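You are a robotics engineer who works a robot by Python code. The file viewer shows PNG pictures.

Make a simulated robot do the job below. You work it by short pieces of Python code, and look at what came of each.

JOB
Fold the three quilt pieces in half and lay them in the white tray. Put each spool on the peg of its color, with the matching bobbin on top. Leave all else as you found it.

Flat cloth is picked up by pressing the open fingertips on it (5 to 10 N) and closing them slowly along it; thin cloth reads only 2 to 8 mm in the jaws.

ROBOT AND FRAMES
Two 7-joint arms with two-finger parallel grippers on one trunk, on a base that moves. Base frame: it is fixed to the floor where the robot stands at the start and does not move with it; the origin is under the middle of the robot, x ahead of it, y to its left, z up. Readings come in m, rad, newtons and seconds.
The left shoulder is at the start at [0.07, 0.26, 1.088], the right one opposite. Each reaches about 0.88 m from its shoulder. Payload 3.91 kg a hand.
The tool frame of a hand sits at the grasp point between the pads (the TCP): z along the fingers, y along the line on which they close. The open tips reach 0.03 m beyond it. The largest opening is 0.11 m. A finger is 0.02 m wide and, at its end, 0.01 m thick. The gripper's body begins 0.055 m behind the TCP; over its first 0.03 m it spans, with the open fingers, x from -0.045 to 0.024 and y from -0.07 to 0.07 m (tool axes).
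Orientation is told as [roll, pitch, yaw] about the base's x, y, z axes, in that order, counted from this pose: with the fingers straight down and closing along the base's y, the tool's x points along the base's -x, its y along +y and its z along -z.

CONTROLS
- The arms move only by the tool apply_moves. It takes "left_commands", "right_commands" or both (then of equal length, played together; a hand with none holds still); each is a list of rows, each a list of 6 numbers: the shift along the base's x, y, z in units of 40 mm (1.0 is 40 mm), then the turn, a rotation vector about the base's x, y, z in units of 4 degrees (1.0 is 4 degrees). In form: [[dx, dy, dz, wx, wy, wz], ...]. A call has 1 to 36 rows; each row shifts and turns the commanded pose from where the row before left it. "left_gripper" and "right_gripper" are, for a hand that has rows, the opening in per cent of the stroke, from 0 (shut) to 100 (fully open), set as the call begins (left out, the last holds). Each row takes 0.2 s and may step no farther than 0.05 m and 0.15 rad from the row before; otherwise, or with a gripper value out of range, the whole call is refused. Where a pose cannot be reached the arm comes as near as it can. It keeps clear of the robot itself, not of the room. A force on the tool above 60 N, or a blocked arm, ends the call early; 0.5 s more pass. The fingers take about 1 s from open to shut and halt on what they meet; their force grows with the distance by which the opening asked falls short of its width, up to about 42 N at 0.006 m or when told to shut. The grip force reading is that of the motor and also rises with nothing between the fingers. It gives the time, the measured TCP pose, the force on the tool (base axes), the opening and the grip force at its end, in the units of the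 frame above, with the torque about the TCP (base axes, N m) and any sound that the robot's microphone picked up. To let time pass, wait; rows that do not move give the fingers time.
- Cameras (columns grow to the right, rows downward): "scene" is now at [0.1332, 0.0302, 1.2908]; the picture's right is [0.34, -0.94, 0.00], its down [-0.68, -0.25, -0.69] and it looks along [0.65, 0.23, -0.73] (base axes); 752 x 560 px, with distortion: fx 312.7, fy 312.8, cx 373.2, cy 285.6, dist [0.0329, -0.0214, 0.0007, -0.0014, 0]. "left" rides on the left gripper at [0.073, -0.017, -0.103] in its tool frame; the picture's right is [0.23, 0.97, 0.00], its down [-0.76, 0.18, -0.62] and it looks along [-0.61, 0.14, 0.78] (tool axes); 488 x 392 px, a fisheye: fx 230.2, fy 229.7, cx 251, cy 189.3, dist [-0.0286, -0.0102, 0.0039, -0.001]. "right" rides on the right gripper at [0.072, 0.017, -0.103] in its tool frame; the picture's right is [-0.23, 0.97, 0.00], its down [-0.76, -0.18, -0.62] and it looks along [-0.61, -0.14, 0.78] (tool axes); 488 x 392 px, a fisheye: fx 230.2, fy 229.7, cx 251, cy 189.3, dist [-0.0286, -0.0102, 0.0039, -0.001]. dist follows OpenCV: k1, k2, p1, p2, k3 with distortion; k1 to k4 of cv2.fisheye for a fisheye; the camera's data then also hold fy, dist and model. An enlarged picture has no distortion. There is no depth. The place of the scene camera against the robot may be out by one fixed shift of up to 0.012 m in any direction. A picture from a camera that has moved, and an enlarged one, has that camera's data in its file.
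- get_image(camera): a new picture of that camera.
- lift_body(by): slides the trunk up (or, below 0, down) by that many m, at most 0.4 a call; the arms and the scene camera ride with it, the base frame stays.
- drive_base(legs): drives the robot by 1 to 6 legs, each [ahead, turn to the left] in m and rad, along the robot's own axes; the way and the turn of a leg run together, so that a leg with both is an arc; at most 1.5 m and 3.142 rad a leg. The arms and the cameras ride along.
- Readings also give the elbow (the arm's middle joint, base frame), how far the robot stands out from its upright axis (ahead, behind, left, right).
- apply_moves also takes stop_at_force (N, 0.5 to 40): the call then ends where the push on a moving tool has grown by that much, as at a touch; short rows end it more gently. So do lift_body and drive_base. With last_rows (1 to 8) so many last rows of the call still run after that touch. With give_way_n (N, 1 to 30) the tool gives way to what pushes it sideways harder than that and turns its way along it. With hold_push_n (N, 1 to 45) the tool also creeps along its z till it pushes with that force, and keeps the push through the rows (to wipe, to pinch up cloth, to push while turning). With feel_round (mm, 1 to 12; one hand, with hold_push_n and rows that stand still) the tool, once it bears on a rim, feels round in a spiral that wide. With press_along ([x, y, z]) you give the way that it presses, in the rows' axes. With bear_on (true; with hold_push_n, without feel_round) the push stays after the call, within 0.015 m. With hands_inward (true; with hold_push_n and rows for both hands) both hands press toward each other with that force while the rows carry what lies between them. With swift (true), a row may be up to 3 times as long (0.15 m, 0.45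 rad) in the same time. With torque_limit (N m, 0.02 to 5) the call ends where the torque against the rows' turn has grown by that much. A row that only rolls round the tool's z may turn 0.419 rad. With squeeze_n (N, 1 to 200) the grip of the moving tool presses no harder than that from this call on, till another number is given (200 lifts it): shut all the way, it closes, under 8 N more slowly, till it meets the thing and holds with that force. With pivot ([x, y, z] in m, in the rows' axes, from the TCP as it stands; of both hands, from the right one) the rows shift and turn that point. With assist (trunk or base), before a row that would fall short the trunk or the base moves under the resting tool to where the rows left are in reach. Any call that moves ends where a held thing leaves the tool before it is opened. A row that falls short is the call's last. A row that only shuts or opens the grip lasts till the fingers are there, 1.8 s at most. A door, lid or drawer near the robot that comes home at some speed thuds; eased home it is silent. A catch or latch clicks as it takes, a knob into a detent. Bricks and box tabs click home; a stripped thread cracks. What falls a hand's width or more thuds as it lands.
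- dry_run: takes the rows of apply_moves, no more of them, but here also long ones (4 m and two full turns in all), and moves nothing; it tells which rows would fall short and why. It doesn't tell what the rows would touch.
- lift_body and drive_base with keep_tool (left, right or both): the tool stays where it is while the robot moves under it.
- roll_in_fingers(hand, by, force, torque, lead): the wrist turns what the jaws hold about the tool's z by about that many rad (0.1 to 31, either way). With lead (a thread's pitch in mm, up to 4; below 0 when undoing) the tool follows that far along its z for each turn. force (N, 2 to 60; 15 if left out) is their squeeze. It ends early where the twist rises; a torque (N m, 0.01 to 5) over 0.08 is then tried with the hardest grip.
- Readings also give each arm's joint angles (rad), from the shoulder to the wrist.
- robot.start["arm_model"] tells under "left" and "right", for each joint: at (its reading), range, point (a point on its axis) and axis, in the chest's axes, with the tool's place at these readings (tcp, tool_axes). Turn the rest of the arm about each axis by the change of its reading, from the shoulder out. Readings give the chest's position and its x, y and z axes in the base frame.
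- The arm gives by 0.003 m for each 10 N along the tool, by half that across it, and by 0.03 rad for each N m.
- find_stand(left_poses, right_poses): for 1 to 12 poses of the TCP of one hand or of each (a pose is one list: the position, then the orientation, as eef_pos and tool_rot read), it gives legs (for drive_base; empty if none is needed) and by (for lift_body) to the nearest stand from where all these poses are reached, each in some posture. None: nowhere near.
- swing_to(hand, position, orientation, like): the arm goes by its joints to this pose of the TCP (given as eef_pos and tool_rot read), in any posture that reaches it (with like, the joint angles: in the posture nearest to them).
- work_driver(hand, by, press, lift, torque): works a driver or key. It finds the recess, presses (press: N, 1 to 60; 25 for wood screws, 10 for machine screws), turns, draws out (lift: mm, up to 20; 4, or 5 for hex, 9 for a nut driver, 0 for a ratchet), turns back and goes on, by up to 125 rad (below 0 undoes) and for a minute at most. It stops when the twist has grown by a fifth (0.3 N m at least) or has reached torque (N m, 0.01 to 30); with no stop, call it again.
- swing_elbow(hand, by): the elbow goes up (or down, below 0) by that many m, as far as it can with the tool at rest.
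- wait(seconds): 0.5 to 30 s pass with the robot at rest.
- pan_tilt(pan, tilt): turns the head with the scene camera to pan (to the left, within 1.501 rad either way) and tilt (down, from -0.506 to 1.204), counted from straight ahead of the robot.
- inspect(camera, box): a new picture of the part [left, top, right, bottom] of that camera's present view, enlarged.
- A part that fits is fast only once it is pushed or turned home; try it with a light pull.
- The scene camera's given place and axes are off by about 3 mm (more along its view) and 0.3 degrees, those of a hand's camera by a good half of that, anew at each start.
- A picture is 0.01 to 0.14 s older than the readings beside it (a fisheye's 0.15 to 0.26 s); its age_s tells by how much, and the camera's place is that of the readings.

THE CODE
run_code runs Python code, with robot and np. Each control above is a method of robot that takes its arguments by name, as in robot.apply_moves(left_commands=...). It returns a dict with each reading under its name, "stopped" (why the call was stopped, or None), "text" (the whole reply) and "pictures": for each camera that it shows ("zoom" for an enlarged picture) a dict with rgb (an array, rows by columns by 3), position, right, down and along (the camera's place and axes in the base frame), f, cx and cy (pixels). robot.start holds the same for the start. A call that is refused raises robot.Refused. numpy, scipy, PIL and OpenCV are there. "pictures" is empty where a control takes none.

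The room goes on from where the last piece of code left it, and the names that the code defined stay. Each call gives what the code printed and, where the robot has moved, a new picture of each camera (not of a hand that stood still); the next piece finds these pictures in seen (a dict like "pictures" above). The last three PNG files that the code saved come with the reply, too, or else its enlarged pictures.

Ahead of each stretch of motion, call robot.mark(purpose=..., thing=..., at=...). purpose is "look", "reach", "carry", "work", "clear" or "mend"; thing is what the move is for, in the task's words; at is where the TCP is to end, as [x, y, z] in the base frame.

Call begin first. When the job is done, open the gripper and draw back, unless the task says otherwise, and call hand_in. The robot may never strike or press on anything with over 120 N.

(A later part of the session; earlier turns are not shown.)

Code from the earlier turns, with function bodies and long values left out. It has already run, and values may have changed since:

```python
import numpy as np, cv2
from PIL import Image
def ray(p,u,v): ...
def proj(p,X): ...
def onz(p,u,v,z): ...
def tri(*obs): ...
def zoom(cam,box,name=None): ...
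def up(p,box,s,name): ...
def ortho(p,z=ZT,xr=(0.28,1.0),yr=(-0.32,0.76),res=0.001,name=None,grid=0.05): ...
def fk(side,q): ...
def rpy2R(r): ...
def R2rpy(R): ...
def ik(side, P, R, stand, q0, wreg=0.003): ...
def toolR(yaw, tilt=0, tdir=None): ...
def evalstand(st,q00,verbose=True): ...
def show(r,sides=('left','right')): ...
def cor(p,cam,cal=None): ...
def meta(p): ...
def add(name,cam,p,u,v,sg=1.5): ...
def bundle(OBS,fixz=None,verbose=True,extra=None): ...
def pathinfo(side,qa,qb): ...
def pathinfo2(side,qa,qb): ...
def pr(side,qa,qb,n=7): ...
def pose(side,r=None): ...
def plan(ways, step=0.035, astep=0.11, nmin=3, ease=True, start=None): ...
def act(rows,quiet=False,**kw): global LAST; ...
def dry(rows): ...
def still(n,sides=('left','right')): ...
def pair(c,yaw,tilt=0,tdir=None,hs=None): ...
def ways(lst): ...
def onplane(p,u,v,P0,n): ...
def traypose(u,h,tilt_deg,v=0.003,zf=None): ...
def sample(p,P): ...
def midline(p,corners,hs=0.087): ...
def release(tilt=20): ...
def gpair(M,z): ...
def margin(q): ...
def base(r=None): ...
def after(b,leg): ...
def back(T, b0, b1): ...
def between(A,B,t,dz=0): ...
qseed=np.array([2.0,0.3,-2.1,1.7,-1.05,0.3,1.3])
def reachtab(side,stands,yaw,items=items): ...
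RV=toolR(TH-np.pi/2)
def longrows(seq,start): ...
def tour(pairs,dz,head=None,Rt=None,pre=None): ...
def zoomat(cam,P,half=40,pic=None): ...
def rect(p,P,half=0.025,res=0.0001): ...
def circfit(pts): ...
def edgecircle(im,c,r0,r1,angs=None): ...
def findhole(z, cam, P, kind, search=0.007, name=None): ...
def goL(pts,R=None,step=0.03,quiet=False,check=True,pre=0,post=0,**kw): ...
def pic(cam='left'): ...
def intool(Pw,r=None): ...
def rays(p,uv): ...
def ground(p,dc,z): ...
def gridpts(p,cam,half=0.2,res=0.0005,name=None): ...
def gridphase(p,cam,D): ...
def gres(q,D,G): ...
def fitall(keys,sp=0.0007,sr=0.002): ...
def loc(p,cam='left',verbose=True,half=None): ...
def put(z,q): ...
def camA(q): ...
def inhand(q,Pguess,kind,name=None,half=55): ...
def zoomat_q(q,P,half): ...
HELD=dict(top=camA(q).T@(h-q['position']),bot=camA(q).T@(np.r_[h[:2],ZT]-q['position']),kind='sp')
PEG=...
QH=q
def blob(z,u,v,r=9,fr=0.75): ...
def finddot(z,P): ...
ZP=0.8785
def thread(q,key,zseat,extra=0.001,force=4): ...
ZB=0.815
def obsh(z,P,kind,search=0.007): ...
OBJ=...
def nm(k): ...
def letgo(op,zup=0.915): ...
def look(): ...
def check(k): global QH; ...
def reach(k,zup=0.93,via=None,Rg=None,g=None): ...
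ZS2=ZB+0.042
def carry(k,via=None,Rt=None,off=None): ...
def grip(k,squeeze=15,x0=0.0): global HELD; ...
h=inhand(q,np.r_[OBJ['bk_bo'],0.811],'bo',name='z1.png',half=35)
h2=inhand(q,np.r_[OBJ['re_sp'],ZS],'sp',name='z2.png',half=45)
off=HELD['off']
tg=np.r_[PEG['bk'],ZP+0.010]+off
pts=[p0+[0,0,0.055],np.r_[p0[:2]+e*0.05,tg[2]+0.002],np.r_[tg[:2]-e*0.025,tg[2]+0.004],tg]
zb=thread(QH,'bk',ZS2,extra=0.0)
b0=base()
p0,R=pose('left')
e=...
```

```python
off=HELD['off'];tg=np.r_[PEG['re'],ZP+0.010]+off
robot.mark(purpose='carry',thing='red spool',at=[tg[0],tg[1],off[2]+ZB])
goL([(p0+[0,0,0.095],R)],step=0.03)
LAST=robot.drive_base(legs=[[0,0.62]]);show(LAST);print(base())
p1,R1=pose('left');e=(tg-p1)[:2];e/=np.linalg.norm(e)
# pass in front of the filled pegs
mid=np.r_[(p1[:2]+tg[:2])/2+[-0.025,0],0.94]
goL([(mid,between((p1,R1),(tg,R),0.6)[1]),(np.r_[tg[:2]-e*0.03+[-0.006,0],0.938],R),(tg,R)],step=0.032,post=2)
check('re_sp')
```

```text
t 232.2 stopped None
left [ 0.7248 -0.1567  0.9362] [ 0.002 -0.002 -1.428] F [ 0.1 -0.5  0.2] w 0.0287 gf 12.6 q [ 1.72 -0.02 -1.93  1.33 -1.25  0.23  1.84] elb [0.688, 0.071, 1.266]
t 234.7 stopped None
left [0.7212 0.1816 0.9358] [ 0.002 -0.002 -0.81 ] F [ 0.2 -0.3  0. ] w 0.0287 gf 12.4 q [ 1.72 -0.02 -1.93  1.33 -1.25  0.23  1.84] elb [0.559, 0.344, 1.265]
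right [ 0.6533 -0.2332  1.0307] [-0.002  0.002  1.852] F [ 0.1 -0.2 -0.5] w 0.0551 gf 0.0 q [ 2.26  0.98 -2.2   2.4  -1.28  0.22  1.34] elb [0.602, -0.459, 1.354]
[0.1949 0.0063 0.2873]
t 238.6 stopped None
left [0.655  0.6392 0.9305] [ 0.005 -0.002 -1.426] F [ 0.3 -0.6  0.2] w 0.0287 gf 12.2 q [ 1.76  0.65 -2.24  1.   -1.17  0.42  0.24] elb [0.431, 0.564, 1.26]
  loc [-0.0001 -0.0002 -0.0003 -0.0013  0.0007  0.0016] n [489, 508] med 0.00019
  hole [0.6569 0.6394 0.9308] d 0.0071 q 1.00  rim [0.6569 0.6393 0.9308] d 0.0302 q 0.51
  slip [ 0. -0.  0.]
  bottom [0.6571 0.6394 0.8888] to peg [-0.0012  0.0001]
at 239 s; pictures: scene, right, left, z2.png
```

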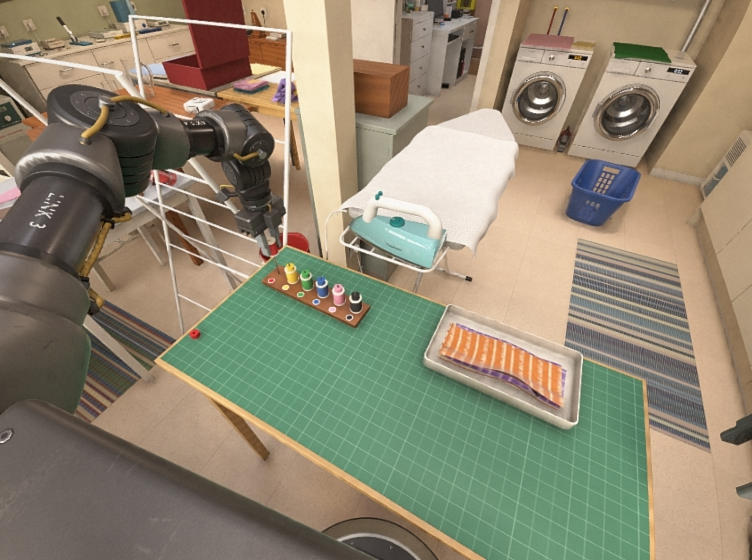

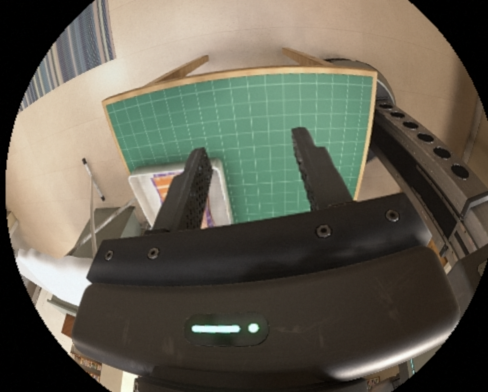

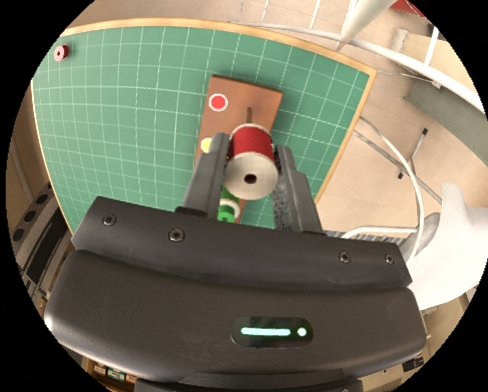

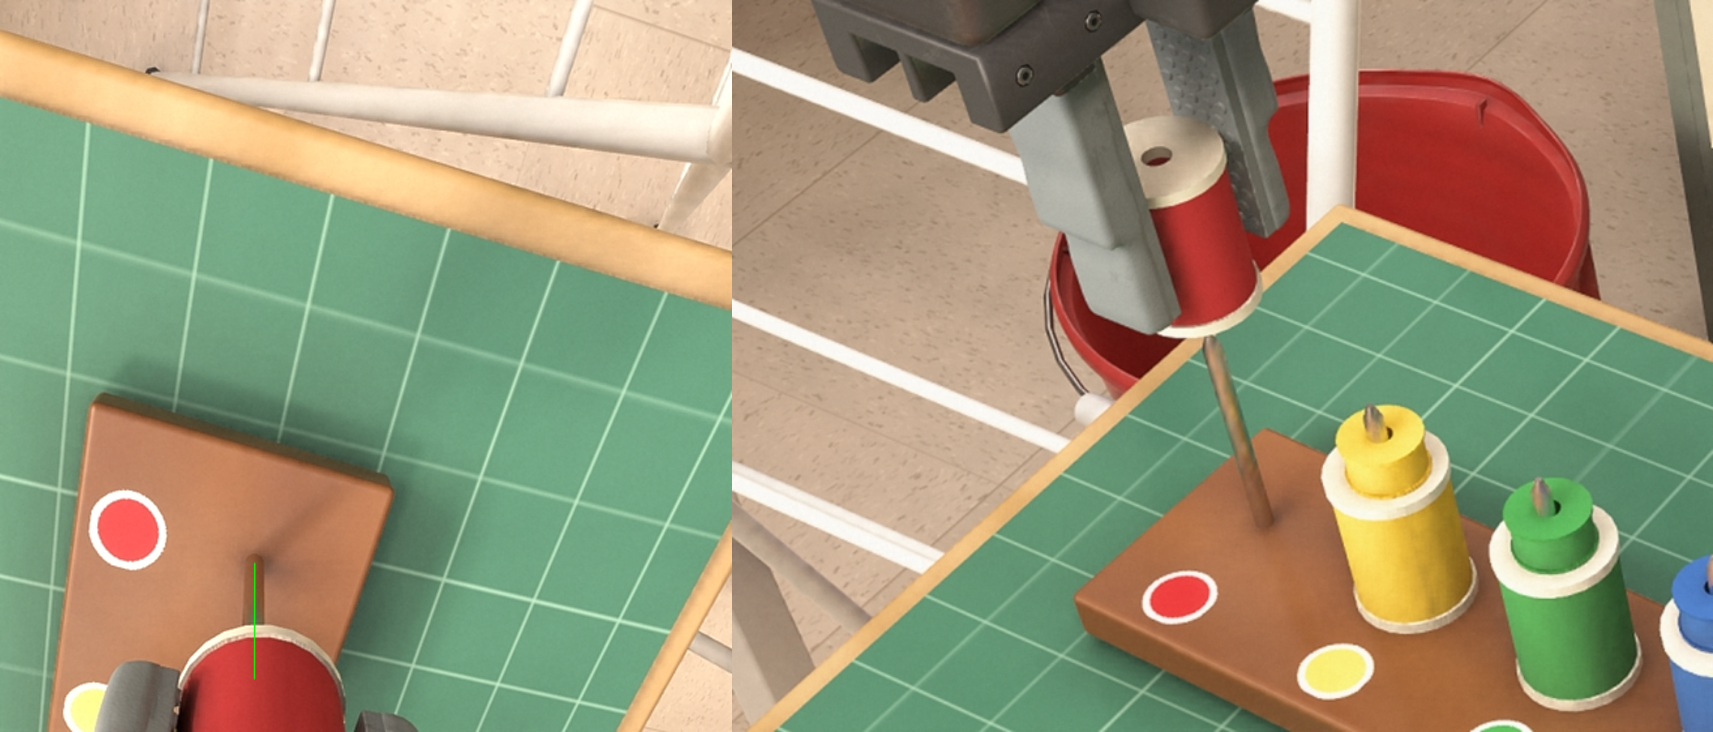

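```python
zb=thread(QH,'re',ZB,extra=0.0)
assert zb<ZB+0.002
reach('re_bo');grip('re_bo',squeeze=14);carry('re_bo');check('re_bo')
```

```text
bottom [0.6571 0.6394 0.8888] correction [-0.0012  0.0001] gap 0.0103
t 242.3 stopped None
left [0.6536 0.6397 0.8571] [ 0.005  0.    -1.424] F [ 0.  -0.5  0.3] w 0.0287 gf 12.1 q [ 1.58  0.63 -2.15  0.89 -1.1   0.36  0.21] elb [0.439, 0.559, 1.207]
  bottom now at 0.8154 (seat 0.8150)
t 246.3 stopped None
left [0.4053 0.6537 0.8309] [-0.002 -0.002 -1.433] F [ 0.1 -0.3  0.5] w 0.0499 gf 0.0 q [ 1.67  1.32 -2.18  1.73 -1.06 -0.05  0.24] elb [0.203, 0.654, 1.214]
  loc [ 0.0006 -0.0004  0.0004  0.0022 -0.0021  0.0004] n [135, 122] med 0.00014
  hole [0.4071 0.6535 0.811 ] d 0.0060 q 1.00  rim [0.4071 0.6535 0.811 ] d 0.0206 q 1.00
  before grip, in tool [-0.0004  0.0018  0.0199]
t 248.8 stopped None
left [0.4054 0.654  0.8313] [-0.002 -0.004 -1.433] F [ 0.2 -0.8  1. ] w 0.0191 gf 11.9 q [ 1.66  1.32 -2.18  1.73 -1.06 -0.05  0.24] elb [0.203, 0.654, 1.214]
  loc [ 0.0003 -0.0001  0.0001  0.002  -0.001   0.0007] n [155, 136] med 0.00014
  hole [0.4074 0.6533 0.811 ] d 0.0060 q 1.00  rim [0.4073 0.6533 0.811 ] d 0.0205 q 0.66
  held, in tool [-0.0008  0.0019  0.0203]
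t 251.8 stopped None
left [0.6539 0.6399 0.9212] [-0.004 -0.004 -1.433] F [ 0.2 -0.3  0.6] w 0.0191 gf 11.8 q [ 1.68  0.65 -2.08  0.92 -1.26  0.34  0.15] elb [0.433, 0.565, 1.241]
  loc [0.0006 0.0004 0.0004 0.0006 0.0003 0.0008] n [468, 502] med 0.00019
  hole [0.6565 0.6386 0.901 ] d 0.0060 q 1.00  rim [0.6565 0.6386 0.901 ] d 0.0205 q 0.61
  slip [-0.  0.  0.]
  bottom [0.6565 0.6386 0.889 ] to peg [-0.0006  0.0008]
at 252 s; pictures: scene, left, z1.png, z2.png
```

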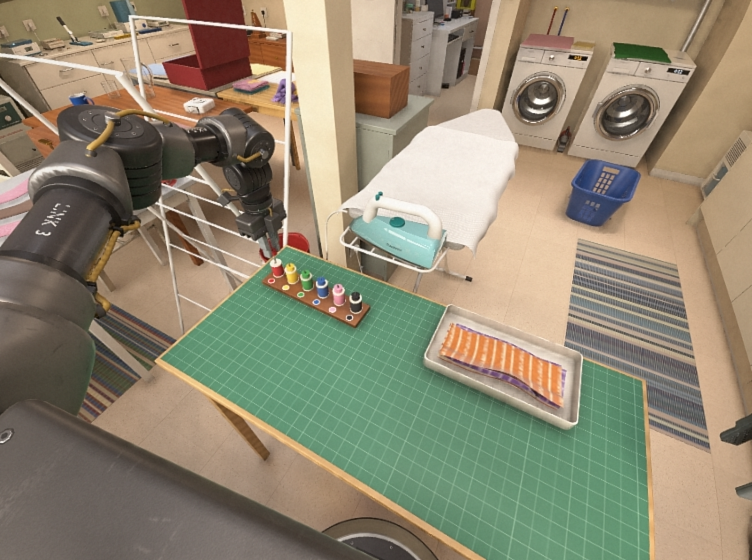

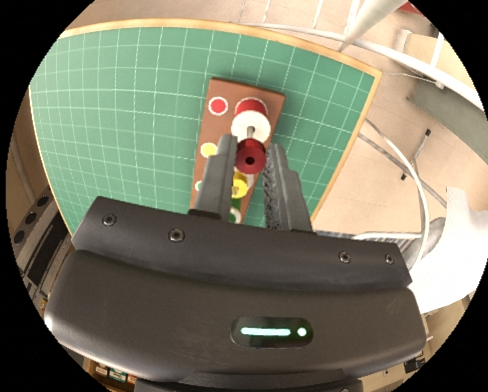

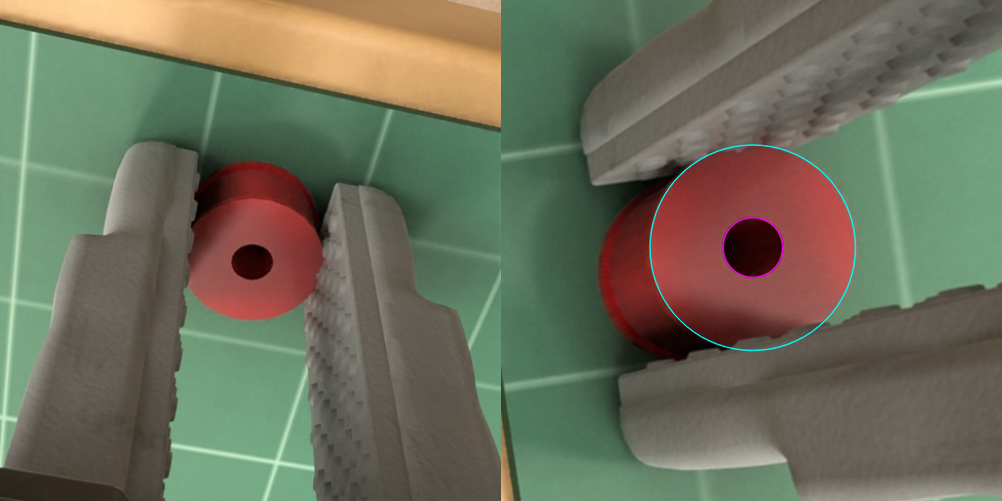

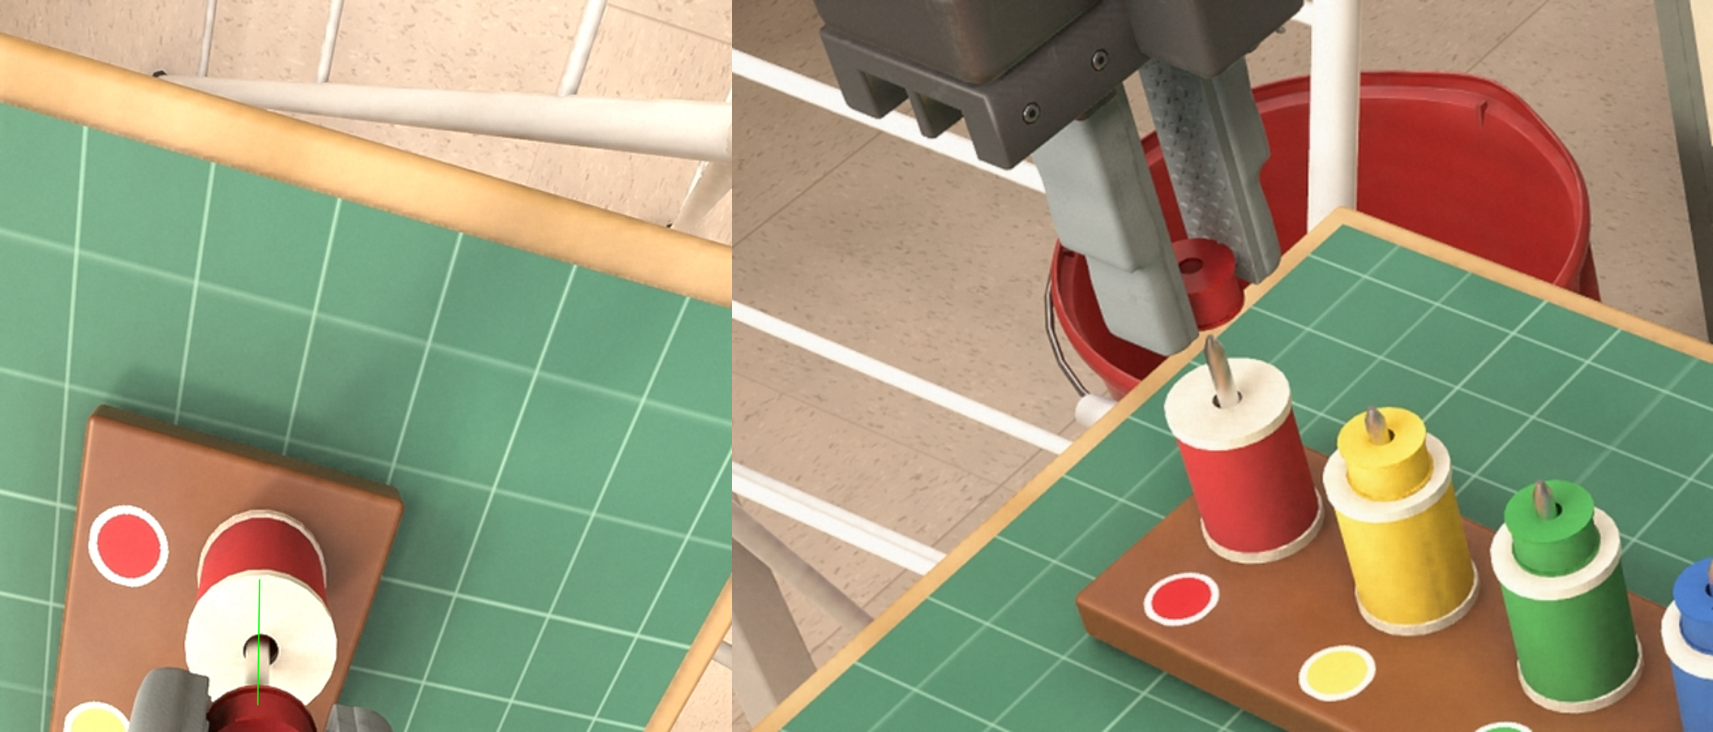

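```python
zb=thread(QH,'re',ZS2,extra=0.0)
assert zb<ZS2+0.002
p0,R=pose('left');end=np.array([0.57,0.50,1.0])
robot.mark(purpose='clear',thing='red bobbin',at=list(end))
goL([(np.r_[p0[:2],0.925],R),(np.r_[p0[:2]+[-0.02,-0.025],0.96],R),(end,R)],step=0.032,pre=2,post=1,left_gripper=60)
Image.fromarray(zoomat('scene',[0.67,0.515,0.85],65)['rgb']).save('z1.png')
zf=zoomat('scene',[0.7625,0.048,0.82],95);Image.fromarray(zf['rgb']).save('z2.png')
```

```text
bottom [0.6565 0.6386 0.889 ] correction [-0.0006  0.0008] gap 0.0105
t 253.8 stopped None
left [0.6536 0.6411 0.8894] [-0.002 -0.004 -1.433] F [ 0.3 -0.5  0.5] w 0.0191 gf 12.3 q [ 1.62  0.64 -2.08  0.89 -1.21  0.33  0.14] elb [0.436, 0.563, 1.221]
  bottom now at 0.8572 (seat 0.8570)
t 257.0 stopped None
left [0.5698 0.4996 1.    ] [ 0.     0.    -1.433] F [ 0.3 -0.2  0.4] w 0.0658 gf 0.0 q [ 2.01  0.83 -2.11  1.87 -1.29  0.22  0.84] elb [0.361, 0.598, 1.322]
at 257 s; pictures: scene, left, z1.png, z2.png
```

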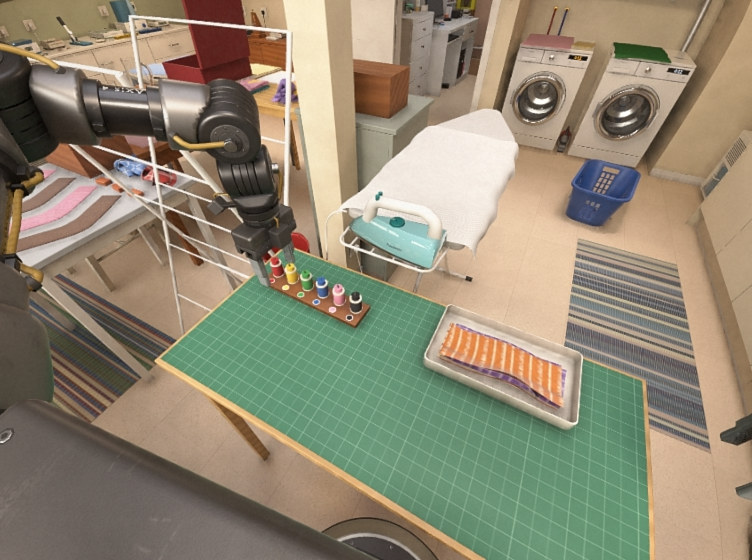

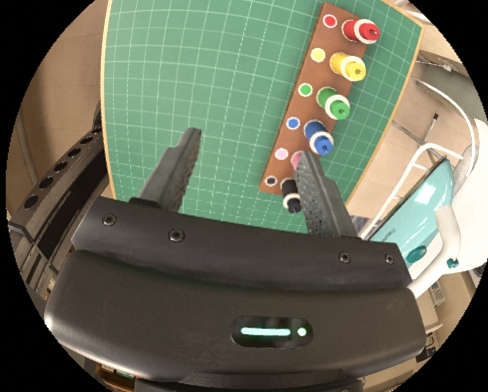

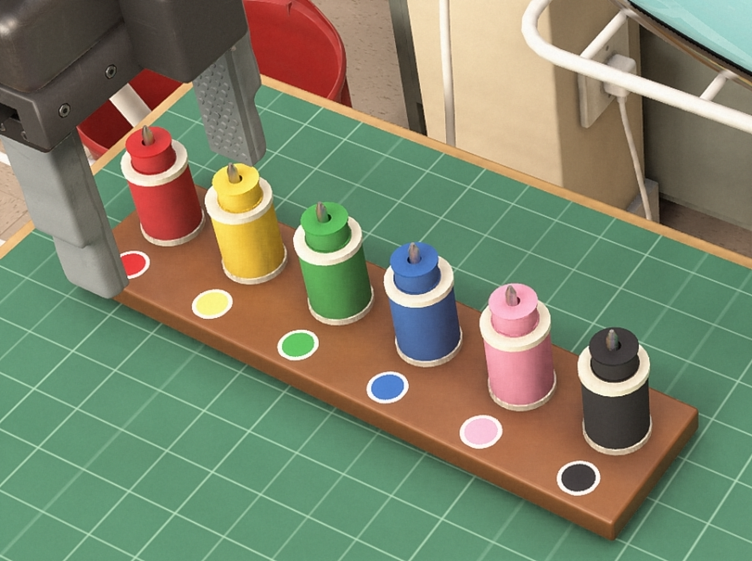

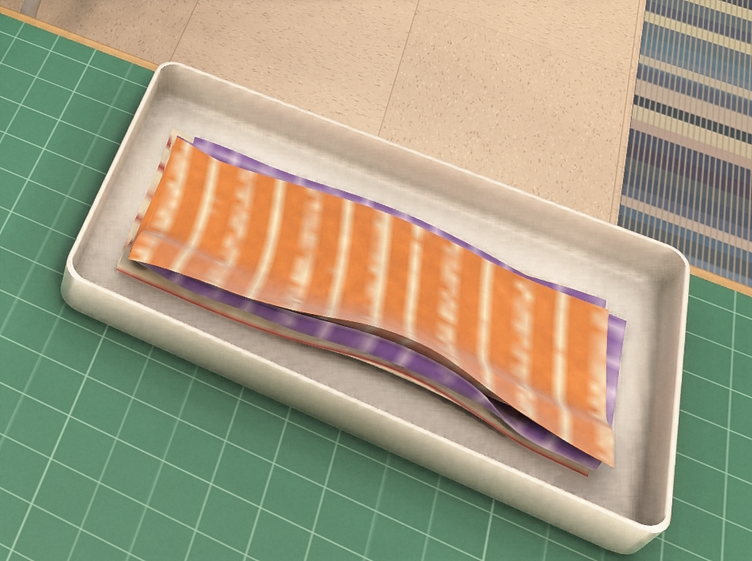

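Request:
hand_in()

```text
Handed in.
```

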